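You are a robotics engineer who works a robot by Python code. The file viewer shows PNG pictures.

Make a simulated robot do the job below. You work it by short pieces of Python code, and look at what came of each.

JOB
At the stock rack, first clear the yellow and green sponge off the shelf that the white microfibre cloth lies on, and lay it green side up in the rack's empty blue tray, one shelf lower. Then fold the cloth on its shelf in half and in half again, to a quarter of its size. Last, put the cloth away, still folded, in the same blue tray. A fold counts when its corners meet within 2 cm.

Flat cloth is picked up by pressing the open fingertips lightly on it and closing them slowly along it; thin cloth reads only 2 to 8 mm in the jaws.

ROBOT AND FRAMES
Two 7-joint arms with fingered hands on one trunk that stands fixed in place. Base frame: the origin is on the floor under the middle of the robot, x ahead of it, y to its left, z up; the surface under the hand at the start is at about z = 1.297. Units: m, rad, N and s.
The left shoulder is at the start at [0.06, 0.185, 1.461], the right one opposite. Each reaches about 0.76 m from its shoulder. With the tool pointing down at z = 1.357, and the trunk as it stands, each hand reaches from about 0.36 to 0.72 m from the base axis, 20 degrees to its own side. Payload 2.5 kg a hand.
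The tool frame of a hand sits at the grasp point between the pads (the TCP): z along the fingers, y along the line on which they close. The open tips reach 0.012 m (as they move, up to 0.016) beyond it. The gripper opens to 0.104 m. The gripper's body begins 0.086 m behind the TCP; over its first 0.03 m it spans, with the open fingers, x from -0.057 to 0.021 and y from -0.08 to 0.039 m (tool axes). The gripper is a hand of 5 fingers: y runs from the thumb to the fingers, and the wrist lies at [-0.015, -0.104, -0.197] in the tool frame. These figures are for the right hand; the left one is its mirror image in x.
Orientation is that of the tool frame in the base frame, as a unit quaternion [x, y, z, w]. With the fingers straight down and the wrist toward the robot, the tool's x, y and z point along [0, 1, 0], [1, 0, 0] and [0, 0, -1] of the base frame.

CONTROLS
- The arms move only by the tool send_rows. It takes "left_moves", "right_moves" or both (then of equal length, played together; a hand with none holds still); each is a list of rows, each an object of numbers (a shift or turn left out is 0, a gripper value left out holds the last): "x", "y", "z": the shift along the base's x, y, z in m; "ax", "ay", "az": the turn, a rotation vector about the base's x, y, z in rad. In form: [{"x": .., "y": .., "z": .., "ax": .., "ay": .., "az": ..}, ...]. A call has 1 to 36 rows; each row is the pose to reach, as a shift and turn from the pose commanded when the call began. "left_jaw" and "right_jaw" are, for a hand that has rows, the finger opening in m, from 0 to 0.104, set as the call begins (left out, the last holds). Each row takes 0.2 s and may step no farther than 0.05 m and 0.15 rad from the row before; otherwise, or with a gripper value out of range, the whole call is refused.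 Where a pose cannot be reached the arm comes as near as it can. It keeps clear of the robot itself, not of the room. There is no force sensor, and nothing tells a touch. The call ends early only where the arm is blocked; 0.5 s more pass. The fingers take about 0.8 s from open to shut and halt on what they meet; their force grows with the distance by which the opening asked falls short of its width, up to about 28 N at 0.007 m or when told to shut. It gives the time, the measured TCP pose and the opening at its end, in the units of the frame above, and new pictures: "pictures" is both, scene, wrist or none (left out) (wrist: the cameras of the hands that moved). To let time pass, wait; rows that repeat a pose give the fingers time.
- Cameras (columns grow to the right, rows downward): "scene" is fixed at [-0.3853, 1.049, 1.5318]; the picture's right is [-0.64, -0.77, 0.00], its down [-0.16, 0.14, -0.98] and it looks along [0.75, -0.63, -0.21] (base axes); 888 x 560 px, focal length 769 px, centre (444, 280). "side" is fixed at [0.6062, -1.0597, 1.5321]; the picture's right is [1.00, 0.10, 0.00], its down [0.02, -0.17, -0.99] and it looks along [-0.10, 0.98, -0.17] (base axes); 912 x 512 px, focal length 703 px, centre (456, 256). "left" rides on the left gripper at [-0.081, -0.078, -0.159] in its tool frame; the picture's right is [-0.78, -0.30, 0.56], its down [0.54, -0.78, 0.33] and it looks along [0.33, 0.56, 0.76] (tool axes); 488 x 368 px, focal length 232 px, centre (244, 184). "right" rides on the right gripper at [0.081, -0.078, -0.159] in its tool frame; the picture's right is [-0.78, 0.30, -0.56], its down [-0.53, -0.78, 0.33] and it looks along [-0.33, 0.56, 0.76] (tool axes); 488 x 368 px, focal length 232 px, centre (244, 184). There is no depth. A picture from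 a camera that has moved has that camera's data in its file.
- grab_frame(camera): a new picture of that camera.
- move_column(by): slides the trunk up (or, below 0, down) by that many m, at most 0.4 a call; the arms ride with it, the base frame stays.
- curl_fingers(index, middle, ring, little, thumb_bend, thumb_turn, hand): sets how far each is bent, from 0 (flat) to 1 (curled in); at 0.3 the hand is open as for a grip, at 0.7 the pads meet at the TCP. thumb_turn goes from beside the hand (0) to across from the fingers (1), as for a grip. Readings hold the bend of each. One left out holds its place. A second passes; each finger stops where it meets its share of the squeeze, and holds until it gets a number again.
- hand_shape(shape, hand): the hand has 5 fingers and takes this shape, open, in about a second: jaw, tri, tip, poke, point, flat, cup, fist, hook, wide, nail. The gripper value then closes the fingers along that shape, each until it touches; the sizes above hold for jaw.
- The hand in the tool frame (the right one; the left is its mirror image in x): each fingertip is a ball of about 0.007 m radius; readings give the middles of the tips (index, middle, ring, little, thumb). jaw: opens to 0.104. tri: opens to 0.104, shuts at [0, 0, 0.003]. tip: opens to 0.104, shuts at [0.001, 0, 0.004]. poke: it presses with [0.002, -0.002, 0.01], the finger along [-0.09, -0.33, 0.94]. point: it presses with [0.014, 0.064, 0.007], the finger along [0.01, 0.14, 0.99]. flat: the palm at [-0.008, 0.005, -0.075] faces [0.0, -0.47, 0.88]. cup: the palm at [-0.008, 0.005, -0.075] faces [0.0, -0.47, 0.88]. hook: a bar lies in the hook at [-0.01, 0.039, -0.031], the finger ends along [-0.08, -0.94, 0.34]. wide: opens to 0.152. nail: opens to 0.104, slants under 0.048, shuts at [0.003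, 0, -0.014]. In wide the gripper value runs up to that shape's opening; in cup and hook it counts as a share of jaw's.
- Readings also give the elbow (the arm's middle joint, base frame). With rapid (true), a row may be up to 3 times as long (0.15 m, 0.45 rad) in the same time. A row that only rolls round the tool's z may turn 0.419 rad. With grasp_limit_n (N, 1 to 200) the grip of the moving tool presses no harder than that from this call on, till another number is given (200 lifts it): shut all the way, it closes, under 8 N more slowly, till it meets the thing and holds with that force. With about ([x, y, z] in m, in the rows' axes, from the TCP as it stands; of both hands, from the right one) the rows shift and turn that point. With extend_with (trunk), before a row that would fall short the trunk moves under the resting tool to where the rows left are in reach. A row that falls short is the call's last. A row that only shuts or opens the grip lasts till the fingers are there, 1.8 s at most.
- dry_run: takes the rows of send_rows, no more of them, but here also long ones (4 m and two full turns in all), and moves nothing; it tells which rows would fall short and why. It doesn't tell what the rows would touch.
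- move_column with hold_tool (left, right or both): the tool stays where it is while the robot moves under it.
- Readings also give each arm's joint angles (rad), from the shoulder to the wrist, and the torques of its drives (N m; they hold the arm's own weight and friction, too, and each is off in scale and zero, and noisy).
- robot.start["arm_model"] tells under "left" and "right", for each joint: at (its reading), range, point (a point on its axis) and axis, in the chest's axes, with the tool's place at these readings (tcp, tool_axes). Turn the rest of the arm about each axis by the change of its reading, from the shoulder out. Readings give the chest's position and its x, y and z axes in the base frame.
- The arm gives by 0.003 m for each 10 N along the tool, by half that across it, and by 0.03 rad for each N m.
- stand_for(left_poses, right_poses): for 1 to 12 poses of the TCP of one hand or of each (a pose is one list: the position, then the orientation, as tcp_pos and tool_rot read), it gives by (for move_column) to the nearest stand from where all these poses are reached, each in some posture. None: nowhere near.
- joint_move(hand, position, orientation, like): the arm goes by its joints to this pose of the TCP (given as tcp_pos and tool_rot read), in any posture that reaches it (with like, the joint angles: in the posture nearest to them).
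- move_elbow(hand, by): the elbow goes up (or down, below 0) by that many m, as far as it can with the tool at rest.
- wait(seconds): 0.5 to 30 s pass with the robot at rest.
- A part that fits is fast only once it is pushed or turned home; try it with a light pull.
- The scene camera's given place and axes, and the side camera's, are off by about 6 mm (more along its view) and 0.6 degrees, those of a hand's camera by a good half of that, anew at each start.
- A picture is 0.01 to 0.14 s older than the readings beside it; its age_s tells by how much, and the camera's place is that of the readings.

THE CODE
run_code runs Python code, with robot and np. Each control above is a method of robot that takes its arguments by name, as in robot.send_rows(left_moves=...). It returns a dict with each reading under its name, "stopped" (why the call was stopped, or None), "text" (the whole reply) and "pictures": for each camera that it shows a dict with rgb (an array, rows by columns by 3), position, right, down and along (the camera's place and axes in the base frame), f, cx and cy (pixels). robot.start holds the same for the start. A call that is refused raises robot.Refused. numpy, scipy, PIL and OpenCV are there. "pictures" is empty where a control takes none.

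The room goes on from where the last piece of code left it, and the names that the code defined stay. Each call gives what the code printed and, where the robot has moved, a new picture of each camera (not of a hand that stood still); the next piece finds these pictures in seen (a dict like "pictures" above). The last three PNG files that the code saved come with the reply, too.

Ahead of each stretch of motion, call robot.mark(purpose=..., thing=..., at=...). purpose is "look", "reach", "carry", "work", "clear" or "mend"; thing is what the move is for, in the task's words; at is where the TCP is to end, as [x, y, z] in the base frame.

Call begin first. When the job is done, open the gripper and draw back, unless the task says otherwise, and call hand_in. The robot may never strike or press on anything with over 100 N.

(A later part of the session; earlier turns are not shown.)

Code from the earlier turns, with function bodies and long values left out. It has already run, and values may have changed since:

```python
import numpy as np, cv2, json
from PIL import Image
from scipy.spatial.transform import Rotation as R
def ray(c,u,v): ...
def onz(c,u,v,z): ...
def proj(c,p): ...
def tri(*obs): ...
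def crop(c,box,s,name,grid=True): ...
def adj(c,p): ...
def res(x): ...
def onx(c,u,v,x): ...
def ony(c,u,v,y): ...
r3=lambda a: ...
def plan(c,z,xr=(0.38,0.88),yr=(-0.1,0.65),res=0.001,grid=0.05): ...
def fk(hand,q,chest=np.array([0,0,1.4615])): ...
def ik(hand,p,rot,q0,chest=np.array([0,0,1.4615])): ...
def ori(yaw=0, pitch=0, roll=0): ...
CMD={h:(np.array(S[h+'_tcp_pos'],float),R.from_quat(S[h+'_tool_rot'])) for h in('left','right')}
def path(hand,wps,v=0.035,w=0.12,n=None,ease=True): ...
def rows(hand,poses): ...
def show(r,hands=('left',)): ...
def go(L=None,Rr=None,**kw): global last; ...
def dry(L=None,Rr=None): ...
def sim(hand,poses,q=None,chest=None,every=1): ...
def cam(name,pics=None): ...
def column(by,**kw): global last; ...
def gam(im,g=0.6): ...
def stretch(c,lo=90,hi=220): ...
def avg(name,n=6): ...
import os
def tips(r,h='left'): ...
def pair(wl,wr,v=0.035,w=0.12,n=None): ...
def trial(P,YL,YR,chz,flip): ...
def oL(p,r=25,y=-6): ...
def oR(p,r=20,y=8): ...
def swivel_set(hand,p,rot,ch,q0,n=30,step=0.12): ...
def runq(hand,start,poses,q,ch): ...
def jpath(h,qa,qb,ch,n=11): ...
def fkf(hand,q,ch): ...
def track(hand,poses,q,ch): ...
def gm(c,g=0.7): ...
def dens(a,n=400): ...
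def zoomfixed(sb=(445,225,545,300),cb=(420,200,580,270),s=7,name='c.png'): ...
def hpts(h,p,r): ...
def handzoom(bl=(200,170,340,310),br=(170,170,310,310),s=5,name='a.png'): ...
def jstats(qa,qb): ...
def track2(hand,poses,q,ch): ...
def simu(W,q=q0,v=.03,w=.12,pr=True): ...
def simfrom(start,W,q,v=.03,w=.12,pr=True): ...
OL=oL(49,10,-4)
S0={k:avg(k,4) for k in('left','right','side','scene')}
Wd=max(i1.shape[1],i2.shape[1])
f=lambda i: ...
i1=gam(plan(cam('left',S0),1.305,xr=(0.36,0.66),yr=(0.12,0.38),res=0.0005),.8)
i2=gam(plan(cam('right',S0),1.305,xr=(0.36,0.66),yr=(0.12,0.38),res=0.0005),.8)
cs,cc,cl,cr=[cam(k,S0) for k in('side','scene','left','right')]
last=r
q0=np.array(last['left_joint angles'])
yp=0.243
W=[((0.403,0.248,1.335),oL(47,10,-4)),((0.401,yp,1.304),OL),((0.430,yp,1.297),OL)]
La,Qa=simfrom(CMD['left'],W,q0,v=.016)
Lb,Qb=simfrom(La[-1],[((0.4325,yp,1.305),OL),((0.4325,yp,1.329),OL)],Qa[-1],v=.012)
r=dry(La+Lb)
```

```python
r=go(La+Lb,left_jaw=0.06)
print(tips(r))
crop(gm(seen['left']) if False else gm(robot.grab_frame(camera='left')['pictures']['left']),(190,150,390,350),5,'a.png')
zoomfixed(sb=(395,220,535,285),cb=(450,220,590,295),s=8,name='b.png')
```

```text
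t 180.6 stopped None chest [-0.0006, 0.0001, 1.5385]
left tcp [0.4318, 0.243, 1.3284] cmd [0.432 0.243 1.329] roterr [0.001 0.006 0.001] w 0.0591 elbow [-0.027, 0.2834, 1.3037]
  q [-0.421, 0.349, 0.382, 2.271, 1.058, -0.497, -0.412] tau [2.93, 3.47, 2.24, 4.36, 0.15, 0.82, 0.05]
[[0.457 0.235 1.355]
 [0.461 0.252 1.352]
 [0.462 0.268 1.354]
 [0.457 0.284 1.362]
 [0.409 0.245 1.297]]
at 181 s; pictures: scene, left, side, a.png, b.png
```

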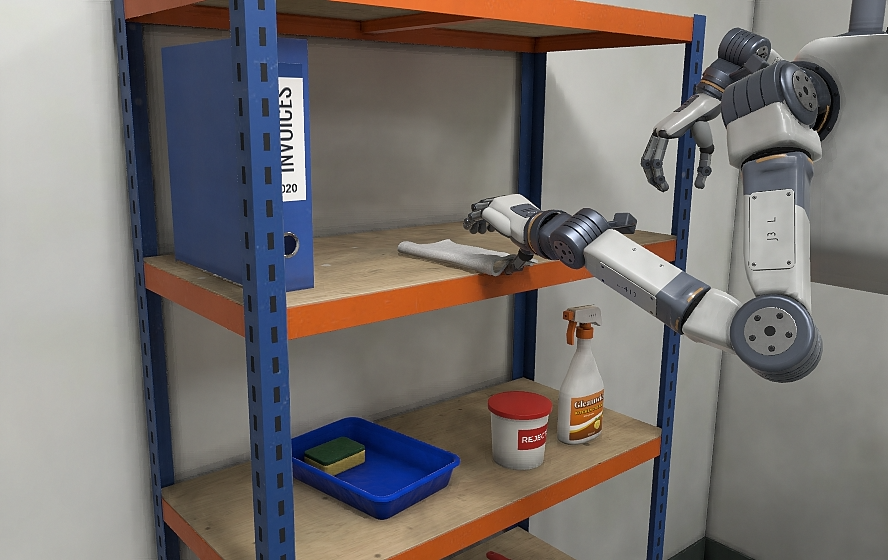

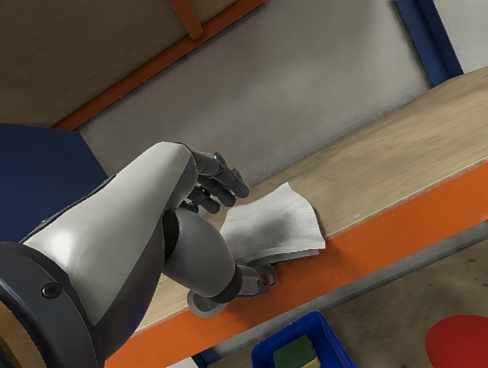

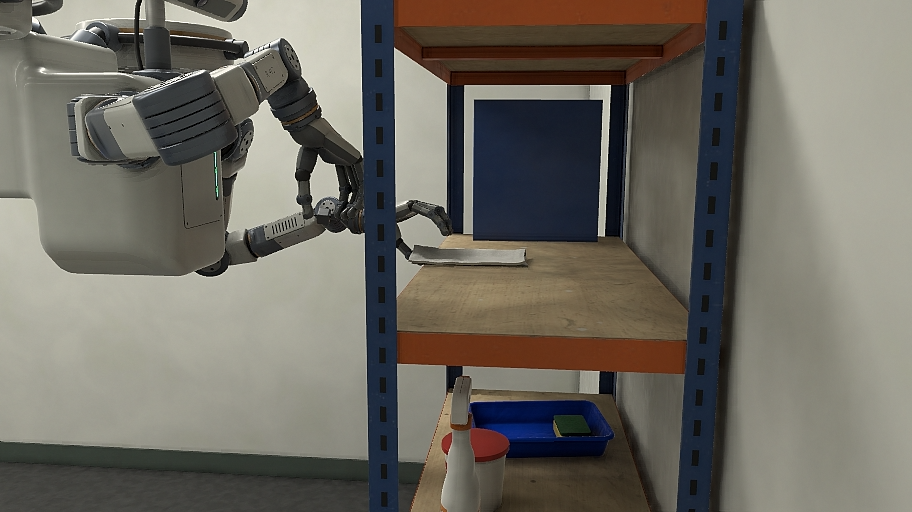

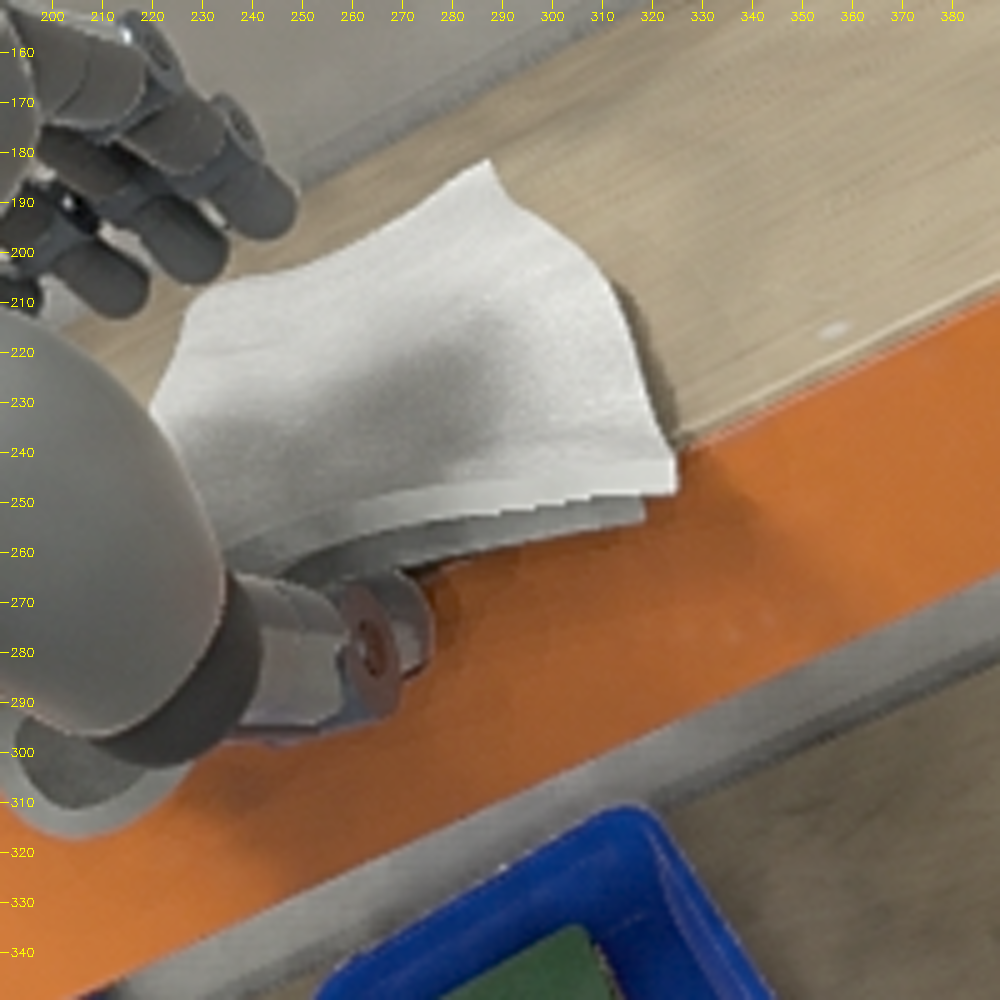

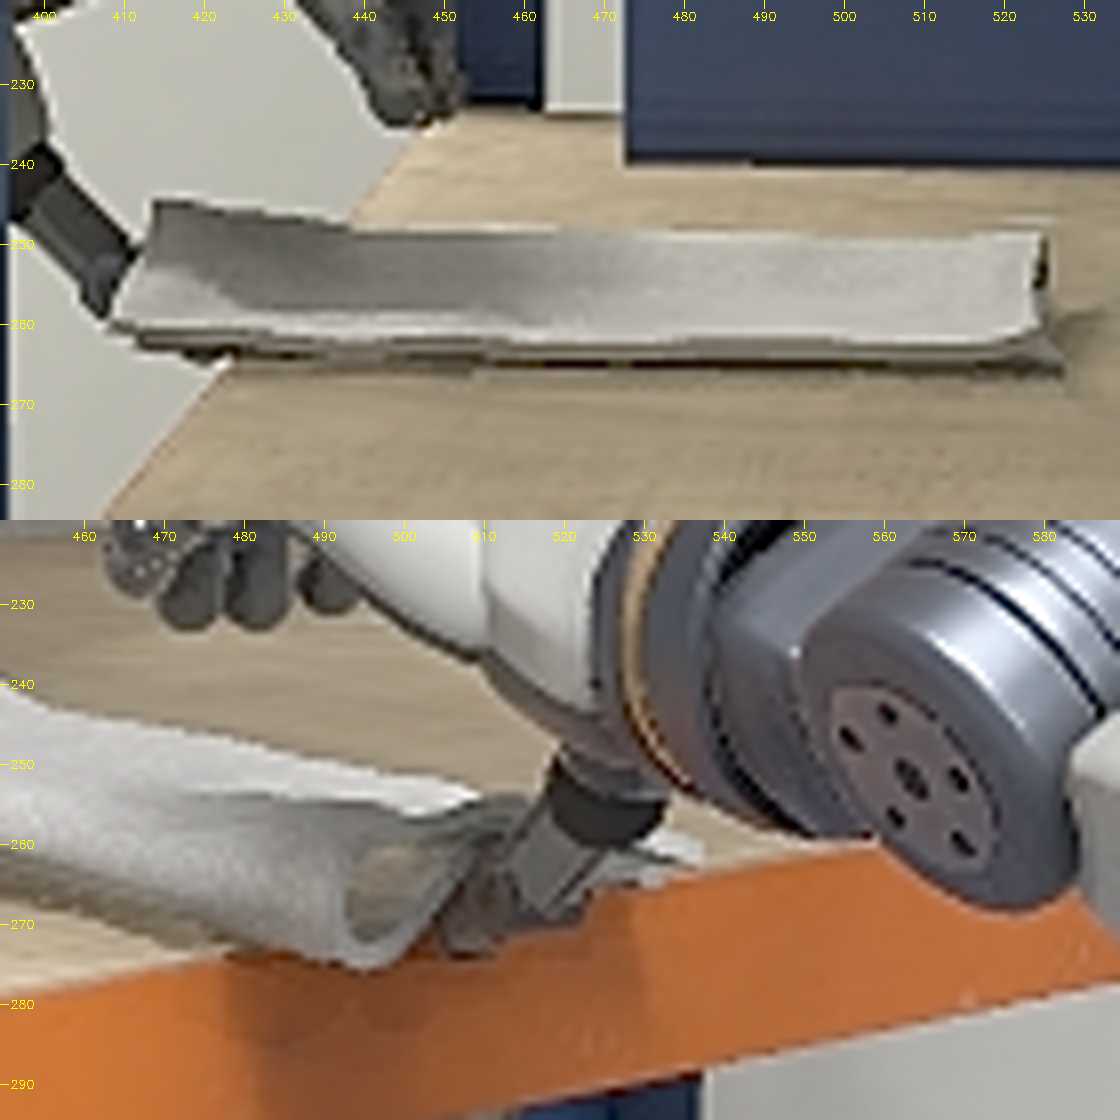

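```python
robot.mark(purpose='work',thing='white microfibre cloth',at=[0.434,yp,1.330])
r=go([(np.array([0.434,yp,1.330]),OL)],left_jaw=0.0,grasp_limit_n=14)
print(tips(r),r['left_bend'])
if r['left_width']>0.008:
    r=robot.wait(seconds=0.8);last=r;show(r);print(tips(r))
crop(gm(robot.grab_frame(camera='left')['pictures']['left']),(190,150,390,350),5,'a.png')
zoomfixed(sb=(395,220,535,285),cb=(450,220,590,295),s=8,name='b.png')
```

```text
t 181.2 stopped None chest [-0.0006, 0.0001, 1.5386]
left tcp [0.4338, 0.2442, 1.33] cmd [0.434 0.243 1.33 ] roterr [ 0.002  0.006 -0.002] w 0.0471 elbow [-0.0245, 0.2844, 1.2995]
  q [-0.412, 0.351, 0.382, 2.271, 1.051, -0.503, -0.405] tau [2.46, 3.03, 2.01, 4.28, 0.26, 0.96, -0.03]
[[0.455 0.235 1.35 ]
 [0.458 0.252 1.348]
 [0.459 0.268 1.35 ]
 [0.453 0.287 1.356]
 [0.415 0.245 1.304]] [0.53, 0.53, 0.53, 0.54, 0.52, 1.0]
t 182.3 stopped None chest [-0.0006, 0.0001, 1.5386]
left tcp [0.4337, 0.2442, 1.33] cmd [0.434 0.243 1.33 ] roterr [0.002 0.005 0.002] w 0.0167 elbow [-0.0245, 0.2844, 1.2995]
  q [-0.412, 0.351, 0.382, 2.271, 1.051, -0.503, -0.407] tau [2.57, 3.26, 2.04, 4.23, 0.21, 0.92, 0.02]
[[0.445 0.237 1.34 ]
 [0.447 0.253 1.334]
 [0.448 0.27  1.337]
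 [0.441 0.287 1.343]
 [0.424 0.245 1.314]]
at 184 s; pictures: scene, left, side, a.png, b.png
```

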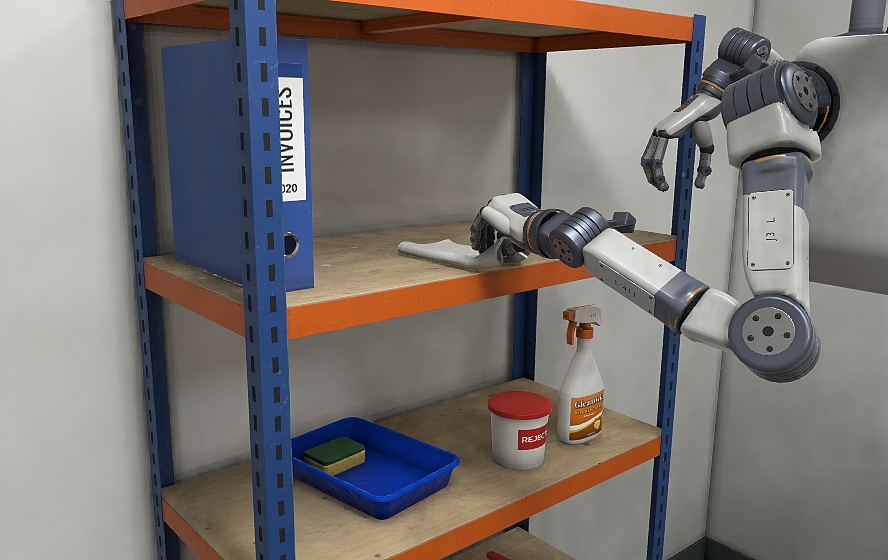

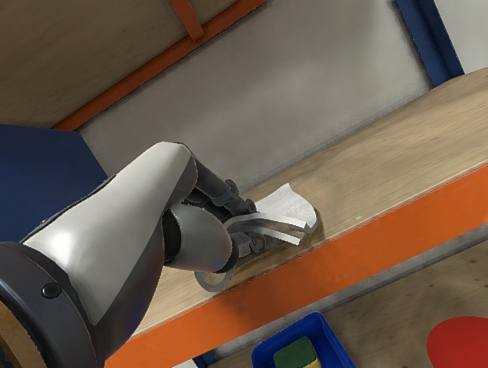

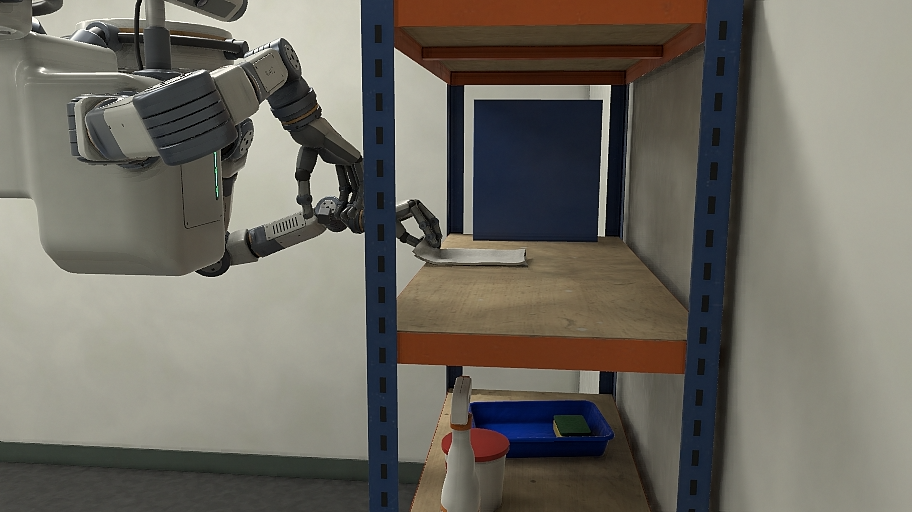

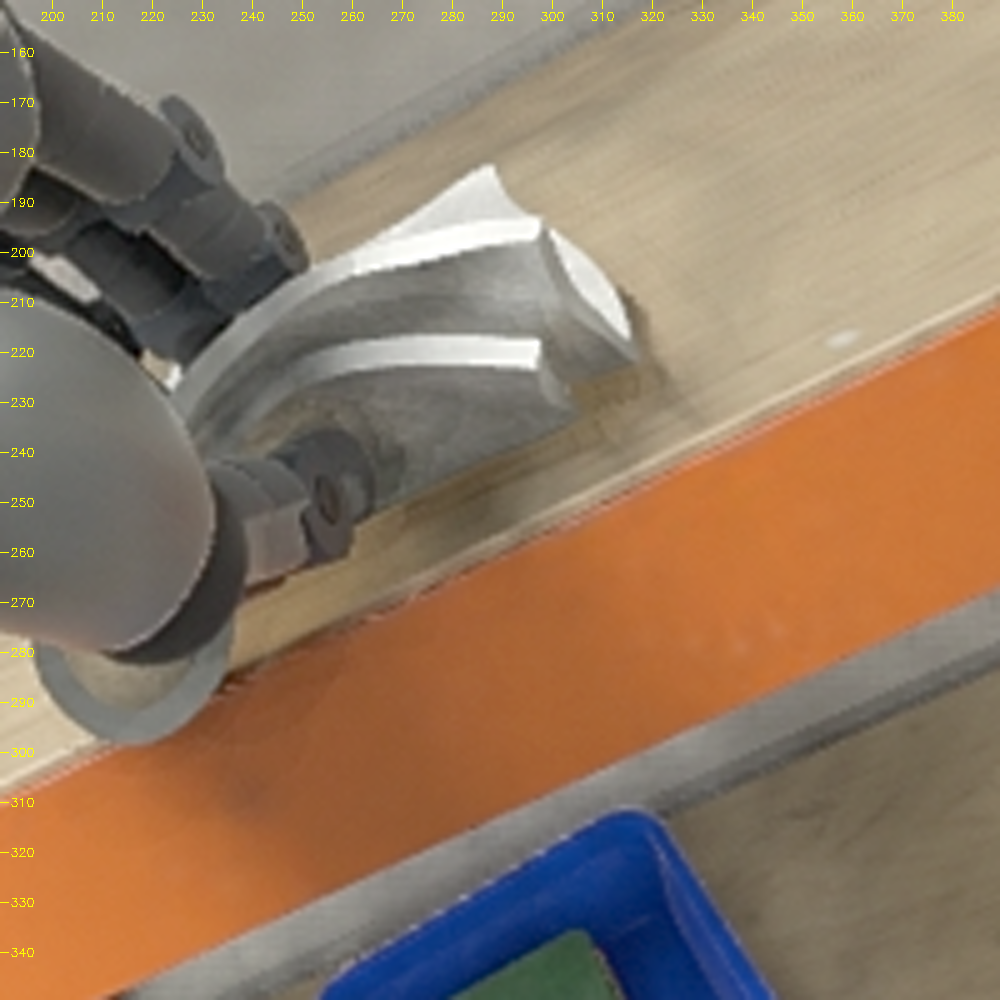

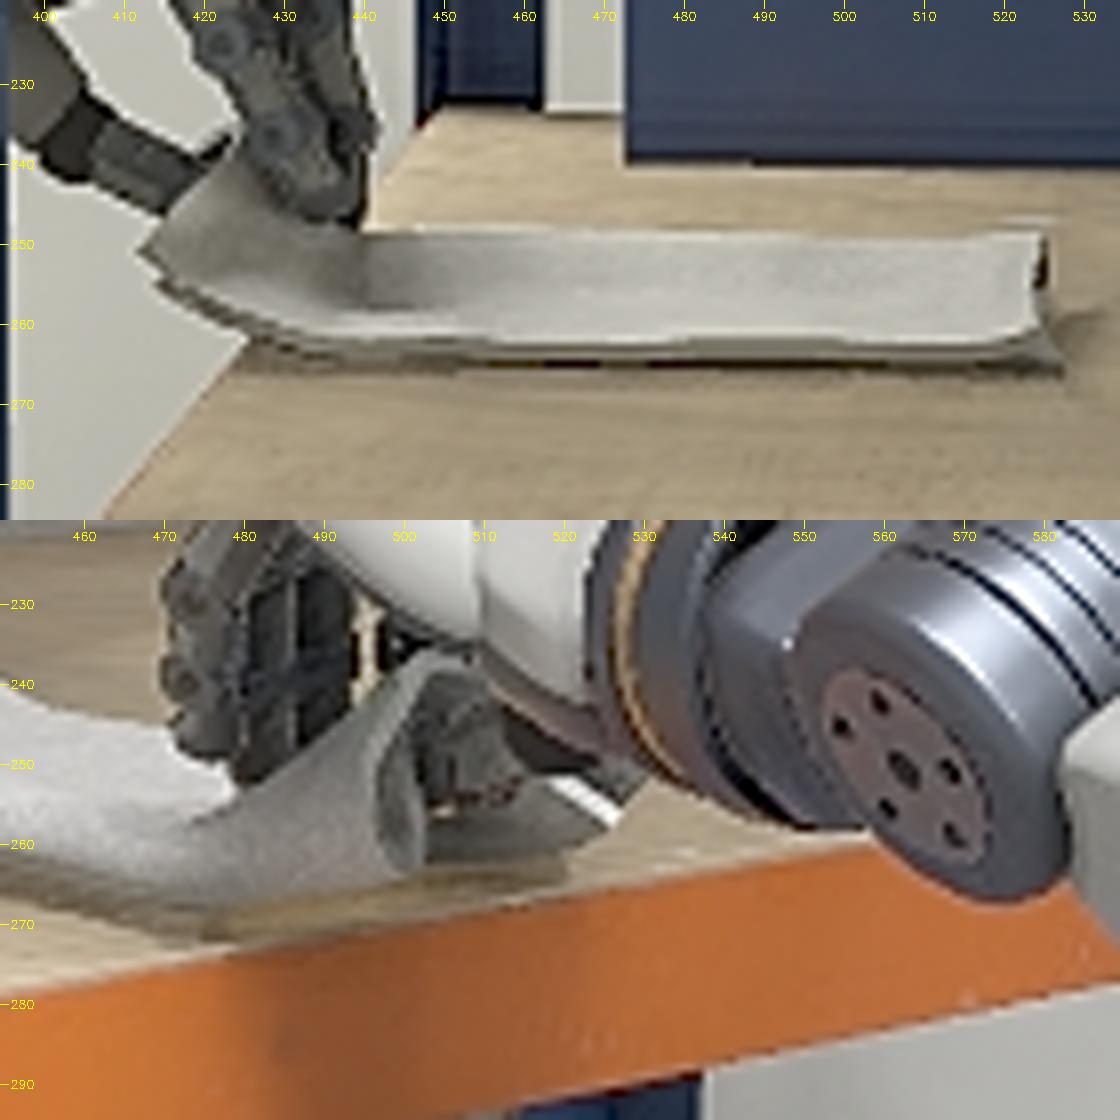

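```python
def oP(p): return R.from_euler('y',49-p,degrees=True)*OL
g=robot.grab_frame(camera='left');print({k:v for k,v in g.items() if k in('left_width','time')})
arc=[(0.447,1.353,41),(0.475,1.374,27),(0.51,1.380,12),(0.54,1.372,0),(0.556,1.360,-8)]
W=[((x,yp,z),oP(p)) for x,z,p in arc]
ch=np.array(last['chest position']);q0=np.array(last['left_joint angles'])
Lc,Qc=simfrom(CMD['left'],W,q0,v=.012,w=.075)
r=dry(Lc)
if 'every row is in reach' in r['text']:
    robot.mark(purpose='work',thing='white microfibre cloth',at=[0.58,yp,1.33])
    r=go(Lc)
    crop(gm(robot.grab_frame(camera='left')['pictures']['left']),(170,140,390,360),5,'a.png')
    zoomfixed(sb=(420,200,550,280),cb=(385,200,525,280),s=8,name='b.png')
```

```text
{}
[0.436 0.243 1.335] [-0.373  0.341  0.394  2.283  0.999 -0.573 -0.344] el [-0.015  0.283  1.297] 0.0001 ws 0.257 th [0.411 0.244 1.305]
[0.441 0.243 1.344] [-0.3    0.344  0.408  2.307  0.913 -0.708 -0.232] el [0.003 0.284 1.293] 0.0000 ws 0.251 th [0.414 0.244 1.315]
[0.447 0.243 1.353] [-0.213  0.369  0.407  2.319  0.845 -0.848 -0.122] el [0.025 0.29  1.291] 0.0000 ws 0.248 th [0.419 0.244 1.326]
[0.454 0.243 1.36 ] [-0.113  0.414  0.387  2.313  0.798 -0.989 -0.018] el [0.05  0.301 1.294] 0.0000 ws 0.250 th [0.424 0.244 1.335]
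[0.462 0.243 1.367] [-0.007  0.466  0.351  2.288  0.773 -1.115  0.07 ] el [0.076 0.312 1.3  ] 0.0002 ws 0.256 th [0.431 0.244 1.344]
[0.471 0.243 1.372] [ 0.101  0.515  0.301  2.244  0.765 -1.223  0.139] el [0.102 0.323 1.31 ] 0.0000 ws 0.266 th [0.438 0.244 1.352]
[0.48  0.243 1.375] [ 0.206  0.554  0.244  2.187  0.767 -1.314  0.189] el [0.125 0.331 1.32 ] 0.0000 ws 0.279 th [0.445 0.244 1.357]
[0.489 0.243 1.378] [ 0.313  0.582  0.181  2.117  0.774 -1.394  0.227] el [0.147 0.337 1.332] 0.0000 ws 0.294 th [0.453 0.244 1.362]
[0.499 0.243 1.379] [ 0.42   0.6    0.116  2.036  0.783 -1.465  0.251] el [0.168 0.339 1.344] 0.0000 ws 0.312 th [0.462 0.244 1.366]
[0.509 0.243 1.38 ] [ 0.524  0.605  0.052  1.944  0.79  -1.527  0.264] el [0.187 0.339 1.357] 0.0000 ws 0.331 th [0.471 0.244 1.37 ]
[0.519 0.243 1.379] [ 0.622  0.599 -0.01   1.842  0.793 -1.577  0.266] el [0.206 0.337 1.369] 0.0000 ws 0.352 th [0.481 0.244 1.371]
[0.529 0.243 1.376] [ 0.713  0.585 -0.068  1.728  0.791 -1.617  0.257] el [0.222 0.333 1.381] 0.0000 ws 0.374 th [0.491 0.244 1.371]
[0.539 0.243 1.372] [ 0.798  0.565 -0.12   1.608  0.786 -1.65   0.243] el [0.238 0.328 1.393] 0.0000 ws 0.396 th [0.5   0.244 1.37 ]
[0.548 0.243 1.367] [ 0.877  0.541 -0.167  1.484  0.778 -1.675  0.223] el [0.251 0.321 1.405] 0.0001 ws 0.417 th [0.509 0.244 1.368]
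[0.553 0.243 1.363] [ 0.927  0.523 -0.197  1.392  0.771 -1.687  0.206] el [0.26  0.317 1.413] 0.0001 ws 0.432 th [0.514 0.244 1.365]
[0.556 0.243 1.36 ] [ 0.952  0.513 -0.211  1.345  0.767 -1.692  0.197] el [0.264 0.314 1.417] 0.0002 ws 0.439 th [0.517 0.244 1.363]
every row is in reach
left fingertips at the last pose, as now bent (base frame): [[0.56, 0.234, 1.356], [0.557, 0.252, 1.352], [0.556, 0.269, 1.353], [0.56, 0.287, 1.361], [0.545, 0.242, 1.358]]
t 187.3 stopped None chest [-0.0006, 0.0001, 1.5387]
left tcp [0.5562, 0.2434, 1.3597] cmd [0.556 0.243 1.36 ] roterr [-0.001  0.003 -0.002] w 0.0 elbow [0.265, 0.3155, 1.4152]
  q [0.953, 0.517, -0.215, 1.344, 0.771, -1.693, 0.199] tau [10.99, 2.08, 2.38, 3.06, 0.01, 0.6, -0.03]
at 187 s; pictures: scene, left, side, a.png, b.png
```

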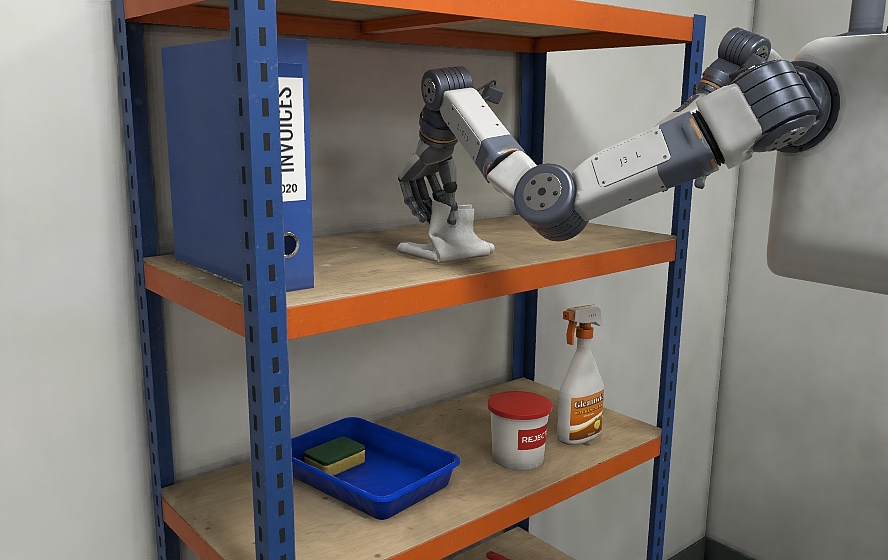

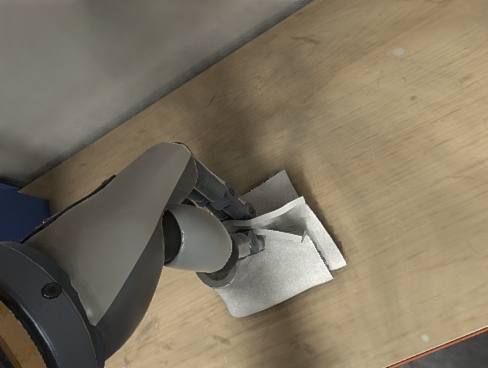

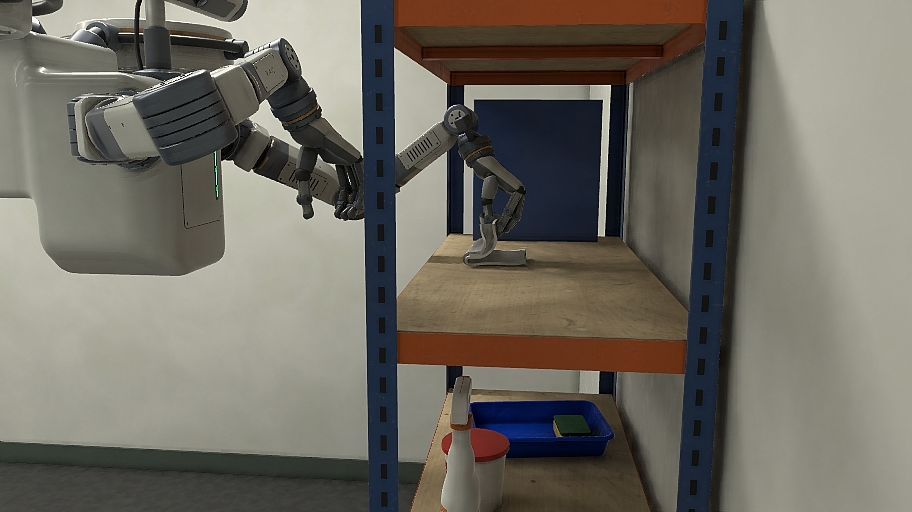

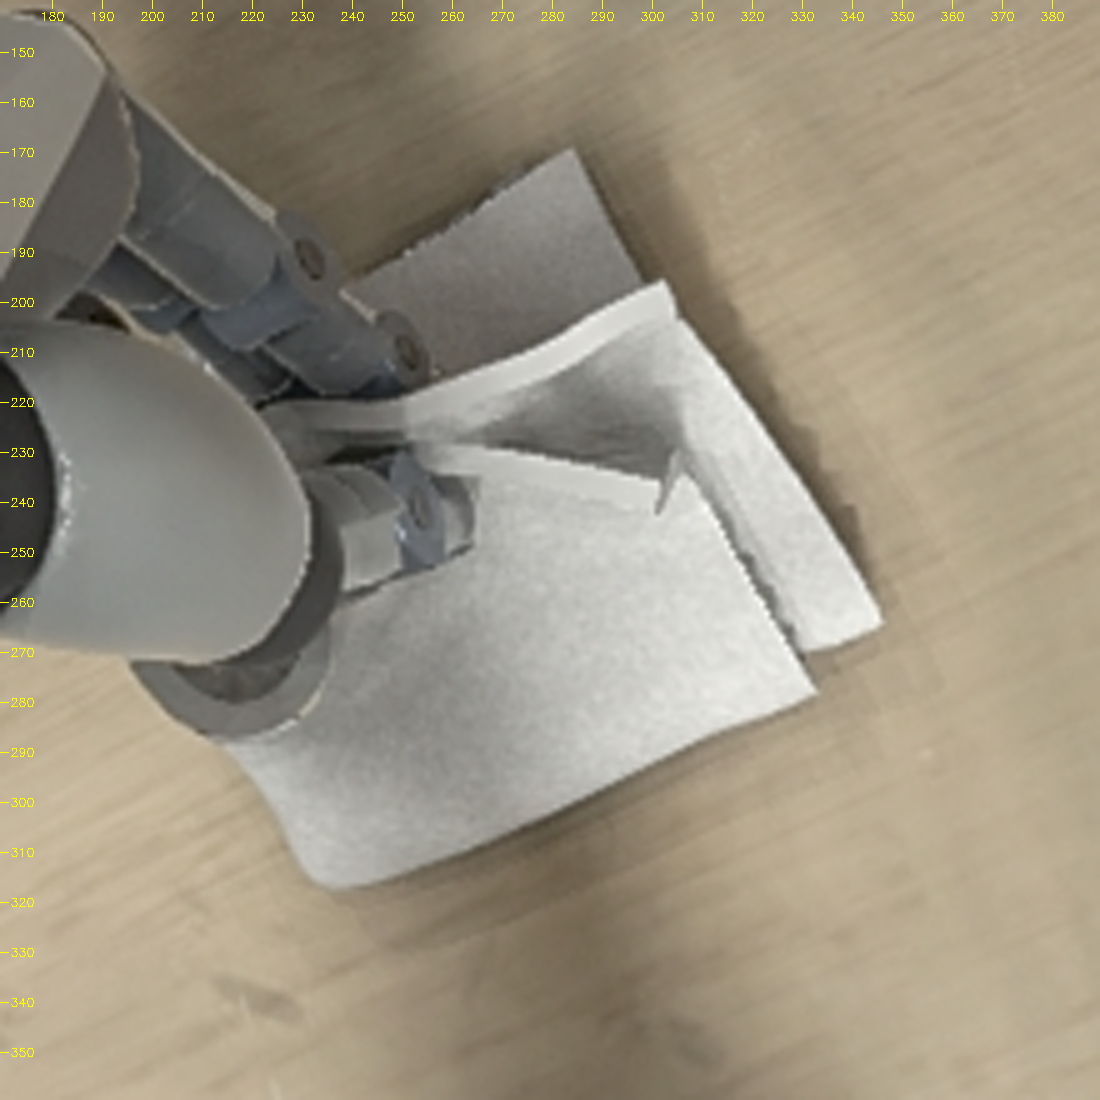

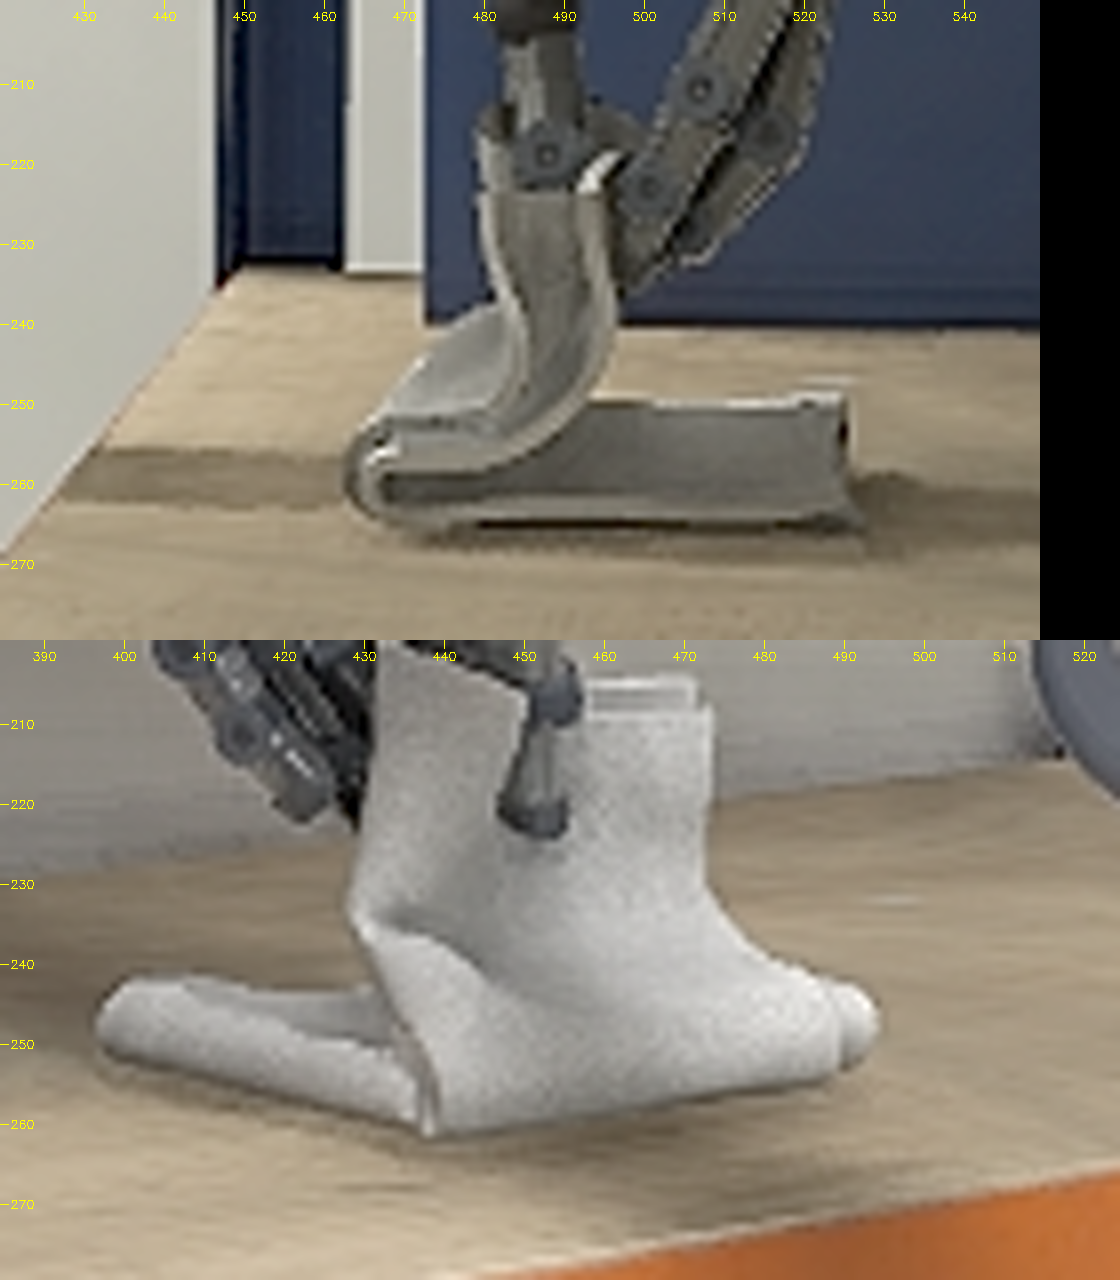

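```python
S1={k:avg(k,4) for k in('left','right','side','scene')}
cs,cc,cl,cr=[cam(k,S1) for k in('side','scene','left','right')]
crop(gm(S1['side']),(455,208,535,272),14,'a.png')
print('B1',tri((cs,480.3,223.5),(cc,473.3,208),(cl,301,239)))
print('B2',tri((cs,493.5,223.3),(cc,471.3,204.5),(cl,303.5,199)))
print('A2',tri((cs,525,262.3),(cl,284,169.3)))
outer=[(480.3,223.5),(481.5,231),(483.5,238),(484.3,244),(483,249),(479,252.3),(473,252.6),(468,252.7),(464.5,255),(463.3,259),(464.5,263),(468,265.3),(480,265.5),(527.3,265.5)]
inner=[(493.5,223.5),(494.8,231),(495.3,240),(493,247),(488,253),(481,257),(474,257.5),(469,257),(466,259),(467,262),(472,263.5),(480,263),(525,262.5)]
for nm,E_,y in(('outer',outer,0.203),('inner',inner,0.19)):
    Pp=np.array([ony(cs,u,v,y) for u,v in E_]);s=np.r_[0,np.cumsum(np.linalg.norm(np.diff(Pp,axis=0),axis=1))]
    print(nm);print(np.c_[Pp,s])
i1=gam(plan(cl,1.31,xr=(0.46,0.66),yr=(0.14,0.34),res=0.0004),.8)
i2=gam(plan(cr,1.31,xr=(0.46,0.66),yr=(0.14,0.34),res=0.0004),.8)
Image.fromarray(np.hstack([i1,i2])).save('b.png')
```

```text
B1 (array([0.529, 0.208, 1.374]), [0.0012, 0.0008, 0.0012])
B2 (array([0.553, 0.192, 1.376]), [0.0018, 0.001, 0.0015])
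A2 (array([0.612, 0.19 , 1.307]), [0.0003, 0.0003])
outer
[[0.53  0.203 1.374 0.   ]
 [0.533 0.203 1.36  0.014]
 [0.536 0.203 1.347 0.027]
 [0.538 0.203 1.336 0.038]
 [0.536 0.203 1.327 0.048]
 [0.529 0.203 1.321 0.057]
 [0.518 0.203 1.32  0.068]
 [0.508 0.203 1.32  0.077]
 [0.502 0.203 1.315 0.085]
 [0.5   0.203 1.308 0.093]
 [0.502 0.203 1.3   0.101]
 [0.509 0.203 1.296 0.108]
 [0.531 0.203 1.296 0.13 ]
 [0.617 0.203 1.299 0.216]]
inner
[[0.555 0.19  1.376 0.   ]
 [0.557 0.19  1.362 0.014]
 [0.558 0.19  1.346 0.03 ]
 [0.554 0.19  1.333 0.043]
 [0.546 0.19  1.322 0.058]
 [0.533 0.19  1.315 0.072]
 [0.52  0.19  1.313 0.085]
 [0.511 0.19  1.314 0.094]
 [0.506 0.19  1.31  0.101]
 [0.508 0.19  1.305 0.107]
 [0.517 0.19  1.302 0.116]
 [0.531 0.19  1.304 0.131]
 [0.612 0.19  1.307 0.212]]
at 187 s; pictures: a.png, b.png
```

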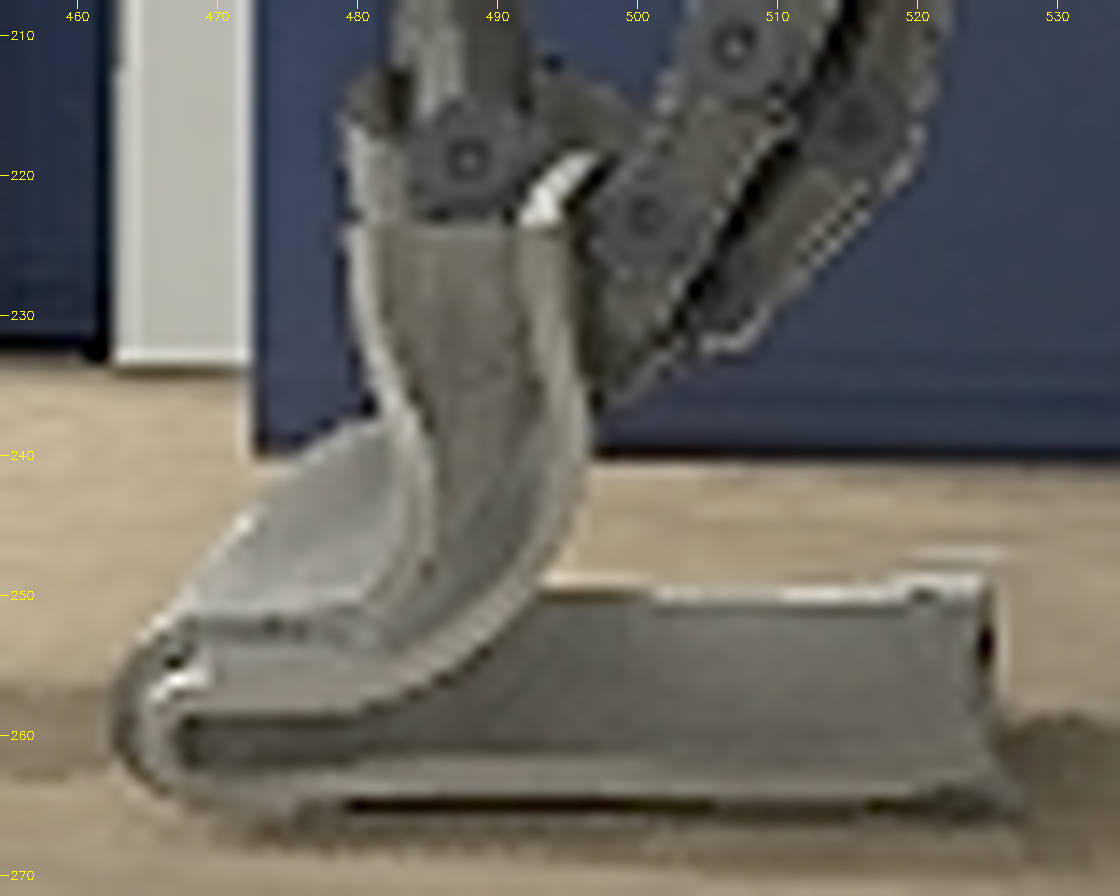

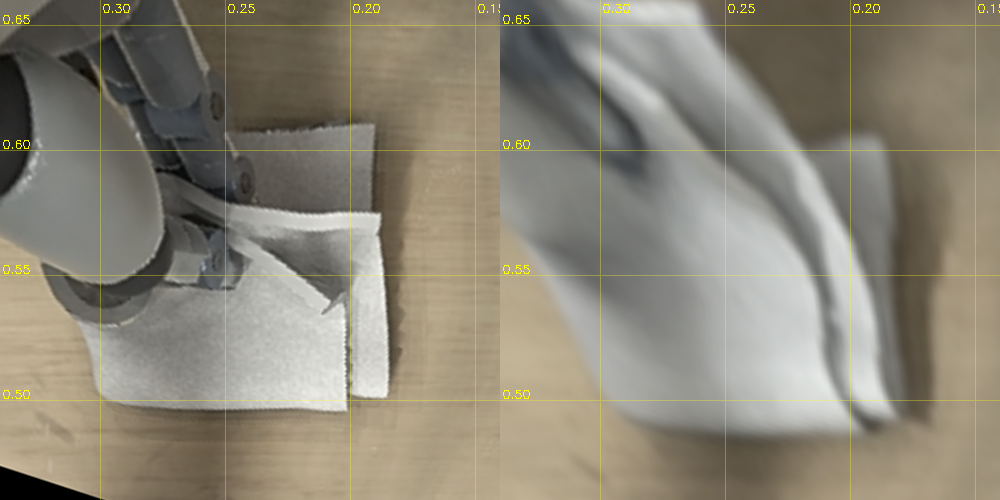

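```python
ch=np.array(last['chest position'])
pL,rL=CMD['left']
print('left cam',pL+rL.apply([-0.081,-0.078,-0.159]),'left tips',tips(last))
def box(lo,hi,n=5):
    g=np.meshgrid(*[np.linspace(a,b,n) for a,b in zip(lo,hi)]);return np.stack([x.ravel() for x in g],1)
LB=pL+rL.apply(np.vstack([box([-0.024,-0.05,-0.129],[0.058,0.055,-0.04],7),box([-0.014,-0.016,-0.04],[0.05,0.04,0.011],5),box([-0.1,-0.1,-0.185],[-0.06,-0.055,-0.14],3)]))
FL=np.vstack([box([0.527,0.19,1.33],[0.558,0.25,1.377],5),box([0.5,0.185,1.30],[0.55,0.25,1.33],5)])
tipb=np.array([0.0026,0.0003,0.0034])
RB=np.vstack([box([-0.058,-0.055,-0.129],[0.023,0.041,-0.055],6),box([-0.058,-0.045,-0.055],[0.015,0.035,-0.025],5),box([0.06,-0.1,-0.185],[0.1,-0.055,-0.14],3)])
from scipy.spatial.distance import cdist
res=[]
for yaw in range(30,91,10):
  for p in range(15,56,10):
    for rl in range(-30,31,10):
        rr=ori(yaw,p,rl);tp=np.array([0.596,0.1925,1.305])-rr.apply(tipb)
        Pp=tp+rr.apply(RB);wr=tp+[0.014,0,0]+rr.apply([-0.015,-0.104,-0.197])
        ws=np.linalg.norm(wr-[0.06,-0.185,ch[2]])
        fd=rr.apply([-0.09,-0.33,0.94])
        res.append((yaw,p,rl,ws,cdist(Pp,LB).min(),cdist(Pp,FL).min(),Pp[:,2].min()-1.297,np.degrees(np.arccos(-fd[2]))))
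res=np.array(res);ok=res[(res[:,3]<0.522)&(res[:,6]>0.01)]
ok=ok[np.argsort(-np.minimum(ok[:,4]-0.01,ok[:,5]))]
print(ok[:15])
```

```text
left cam [0.501 0.204 1.543] left tips [[0.558 0.235 1.357]
 [0.556 0.253 1.353]
 [0.556 0.269 1.353]
 [0.561 0.289 1.361]
 [0.544 0.243 1.358]]
[[ 30.     15.     10.      0.519   0.02    0.009   0.013   5.911]
 [ 40.     25.      0.      0.501   0.014   0.005   0.015   7.523]
 [ 30.     25.      0.      0.496   0.015   0.003   0.015   7.523]
 [ 50.     25.      0.      0.512   0.011   0.009   0.015   7.523]
 [ 30.     15.      0.      0.518   0.009   0.005   0.024   6.596]
 [ 40.     25.    -10.      0.496   0.008   0.003   0.012  15.359]
 [ 60.     25.    -10.      0.511   0.008   0.002   0.012  15.359]
 [ 50.     25.    -10.      0.5     0.007   0.005   0.012  15.359]
 [ 30.     25.    -10.      0.5     0.005   0.002   0.012  15.359]
 [ 50.     15.    -10.      0.52    0.005   0.003   0.021  15.314]
 [ 40.     15.    -10.      0.518   0.004   0.005   0.021  15.314]
 [ 70.     15.    -30.      0.505   0.004   0.002   0.014  34.079]
 [ 80.     15.    -30.      0.512   0.004   0.003   0.014  34.079]
 [ 60.     15.    -30.      0.504   0.003   0.004   0.014  34.079]
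 [ 30.     15.    -10.      0.521   0.003   0.002   0.021  15.314]]
at 187 s; pictures: none, as the robot has not moved
```

```python
pL2,rL2=np.array([0.525,yp,1.377]),oP(6)
LB=pL2+rL2.apply(np.vstack([box([-0.024,-0.05,-0.129],[0.058,0.055,-0.04],7),box([-0.014,-0.016,-0.04],[0.05,0.04,0.011],5),box([-0.1,-0.1,-0.185],[-0.06,-0.055,-0.14],3)]))
FL=np.vstack([box([0.495,0.19,1.33],[0.527,0.25,1.395],5),box([0.485,0.185,1.30],[0.525,0.25,1.33],5)])
res=[]
for yaw in range(30,91,10):
  for p in range(15,56,5):
    for rl in range(-20,21,5):
        rr=ori(yaw,p,rl);tp=np.array([0.600,0.1925,1.305])-rr.apply(tipb)
        Pp=tp+rr.apply(RB);wr=tp+[0.014,0,0]+rr.apply([-0.015,-0.104,-0.197])
        ws=np.linalg.norm(wr-[0.06,-0.185,ch[2]])
        fd=rr.apply([-0.09,-0.33,0.94])
        res.append((yaw,p,rl,ws,cdist(Pp,LB).min(),cdist(Pp,FL).min(),Pp[:,2].min()-1.297,np.degrees(np.arccos(-fd[2]))))
res=np.array(res);ok=res[(res[:,3]<0.518)&(res[:,6]>0.01)]
ok=ok[np.argsort(-np.minimum(ok[:,4]-0.01,ok[:,5]))]
print(ok[:10])
OK_=ori(50,25,0)
tp=np.array([0.600,0.1925,1.305])-OK_.apply(tipb)
Rr=path('right',[((0.47,0.06,1.385),ori(50,15,0)),(tp+[-0.004,-0.012,0.03],OK_),(tp,OK_),(tp+[0.014,0,0],OK_)],v=.03)
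Q,E,err=track2('right',Rr,np.array(last['right_joint angles']),ch)
for l,a,b,c in zip(Rr,Q,E,err): print(l[0],a,b,'%.4f'%c)
```

```text
code94:13: RuntimeWarning: invalid value encountered in arccos
  res.append((yaw,p,rl,ws,cdist(Pp,LB).min(),cdist(Pp,FL).min(),Pp[:,2].min()-1.297,np.degrees(np.arccos(-fd[2]))))
[[ 50.     25.      0.      0.516   0.029   0.034   0.015   7.523]
 [ 40.     25.      0.      0.504   0.026   0.025   0.015   7.523]
 [ 50.     25.     -5.      0.509   0.023   0.026   0.014  11.174]
 [ 40.     20.      0.      0.514   0.022   0.025   0.019   5.011]
 [ 30.     20.      5.      0.51    0.021   0.02    0.014     nan]
 [ 40.     25.     -5.      0.501   0.018   0.017   0.014  11.174]
 [ 30.     25.      0.      0.5     0.018   0.013   0.015   7.523]
 [ 50.     25.    -10.      0.503   0.017   0.019   0.012  15.359]
 [ 60.     25.    -10.      0.514   0.017   0.024   0.012  15.359]
 [ 30.     25.     -5.      0.501   0.013   0.008   0.014  11.174]]
[ 0.322 -0.034  1.418] [ 1.564  0.786 -1.174  2.351  1.468 -1.406  0.708] [ 0.263 -0.363  1.545] 0.0000
[ 0.344 -0.022  1.414] [ 1.532  0.762 -1.196  2.295  1.395 -1.355  0.673] [ 0.268 -0.358  1.538] 0.0002
[ 0.369 -0.008  1.409] [ 1.497  0.728 -1.217  2.225  1.317 -1.29   0.636] [ 0.273 -0.351  1.53 ] 0.0000
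[0.393 0.007 1.404] [ 1.463  0.69  -1.237  2.152  1.243 -1.222  0.603] [ 0.279 -0.342  1.522] 0.0000
[0.417 0.022 1.399] [ 1.43   0.647 -1.253  2.074  1.175 -1.151  0.574] [ 0.285 -0.333  1.513] 0.0002
[0.441 0.039 1.393] [ 1.398  0.6   -1.267  1.991  1.112 -1.076  0.546] [ 0.291 -0.322  1.504] 0.0000
[0.463 0.055 1.387] [ 1.367  0.549 -1.279  1.903  1.055 -0.998  0.52 ] [ 0.296 -0.31   1.496] 0.0000
[0.487 0.073 1.381] [ 1.349  0.481 -1.29   1.79   1.023 -0.932  0.484] [ 0.303 -0.293  1.489] 0.0000
[0.512 0.093 1.375] [ 1.341  0.395 -1.3    1.646  1.013 -0.866  0.431] [ 0.31  -0.271  1.485] 0.0001
[0.537 0.114 1.369] [ 1.336  0.3   -1.308  1.483  1.021 -0.793  0.365] [ 0.317 -0.246  1.482] 0.0000
[0.561 0.135 1.363] [ 1.332  0.2   -1.314  1.31   1.045 -0.716  0.286] [ 0.321 -0.22   1.48 ] 0.0000
[0.58  0.155 1.354] [ 1.323  0.104 -1.317  1.14   1.081 -0.637  0.196] [ 0.323 -0.194  1.477] 0.0000
[0.594 0.171 1.344] [ 1.307  0.021 -1.318  0.997  1.116 -0.561  0.113] [ 0.322 -0.171  1.473] 0.0002
[0.599 0.185 1.321] [ 1.271 -0.053 -1.327  0.872  1.146 -0.488  0.035] [ 0.317 -0.151  1.464] 0.0001
[0.603 0.19  1.308] [ 1.253 -0.099 -1.324  0.78   1.204 -0.453 -0.057] [ 0.314 -0.139  1.46 ] 0.0002
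[0.615 0.19  1.308] [ 1.262 -0.16  -1.277  0.637  1.339 -0.451 -0.252] [ 0.312 -0.123  1.464] 0.0002
at 187 s; pictures: none, as the robot has not moved
```

```python
robot.mark(purpose='reach',thing='white microfibre cloth',at=[0.600,0.190,1.309])
r=robot.hand_shape(shape='poke',hand='right');last=r;show(r,('left','right'))
print(r['right_fingertips'],r['right_bend'])
crop(gm(avg('side',2)),(250,90,400,240),6,'a.png')
```

```text
t 188.9 stopped None chest [-0.0007, 0.0, 1.5387]
left tcp [0.5559, 0.2435, 1.3597] cmd [0.556 0.243 1.36 ] roterr [ 0.     0.002 -0.   ] w 0.0 elbow [0.265, 0.3155, 1.4152]
  q [0.951, 0.518, -0.213, 1.349, 0.771, -1.693, 0.199] tau [10.85, 2.32, 2.45, 3.14, 0.09, 0.52, 0.0]
right tcp [0.3088, -0.0404, 1.4199] cmd [ 0.31 -0.04  1.42] roterr [-0.002 -0.006 -0.003] w 0.0 elbow [0.2636, -0.3673, 1.5457]
  q [1.583, 0.798, -1.162, 2.388, 1.506, -1.433, 0.738] tau [7.99, 0.15, 3.09, -1.11, -0.55, 0.45, -0.06]
[[0.0023, 0.0057, 0.0048], [-0.0087, -0.0032, -0.0412], [-0.0247, -0.0078, -0.0493], [-0.0394, -0.0081, -0.0567], [0.0095, 0.0008, -0.0392]] [0.67, 0.89, 0.92, 0.92, 1.0, 0.96]
at 189 s; pictures: scene, right, side, a.png
```

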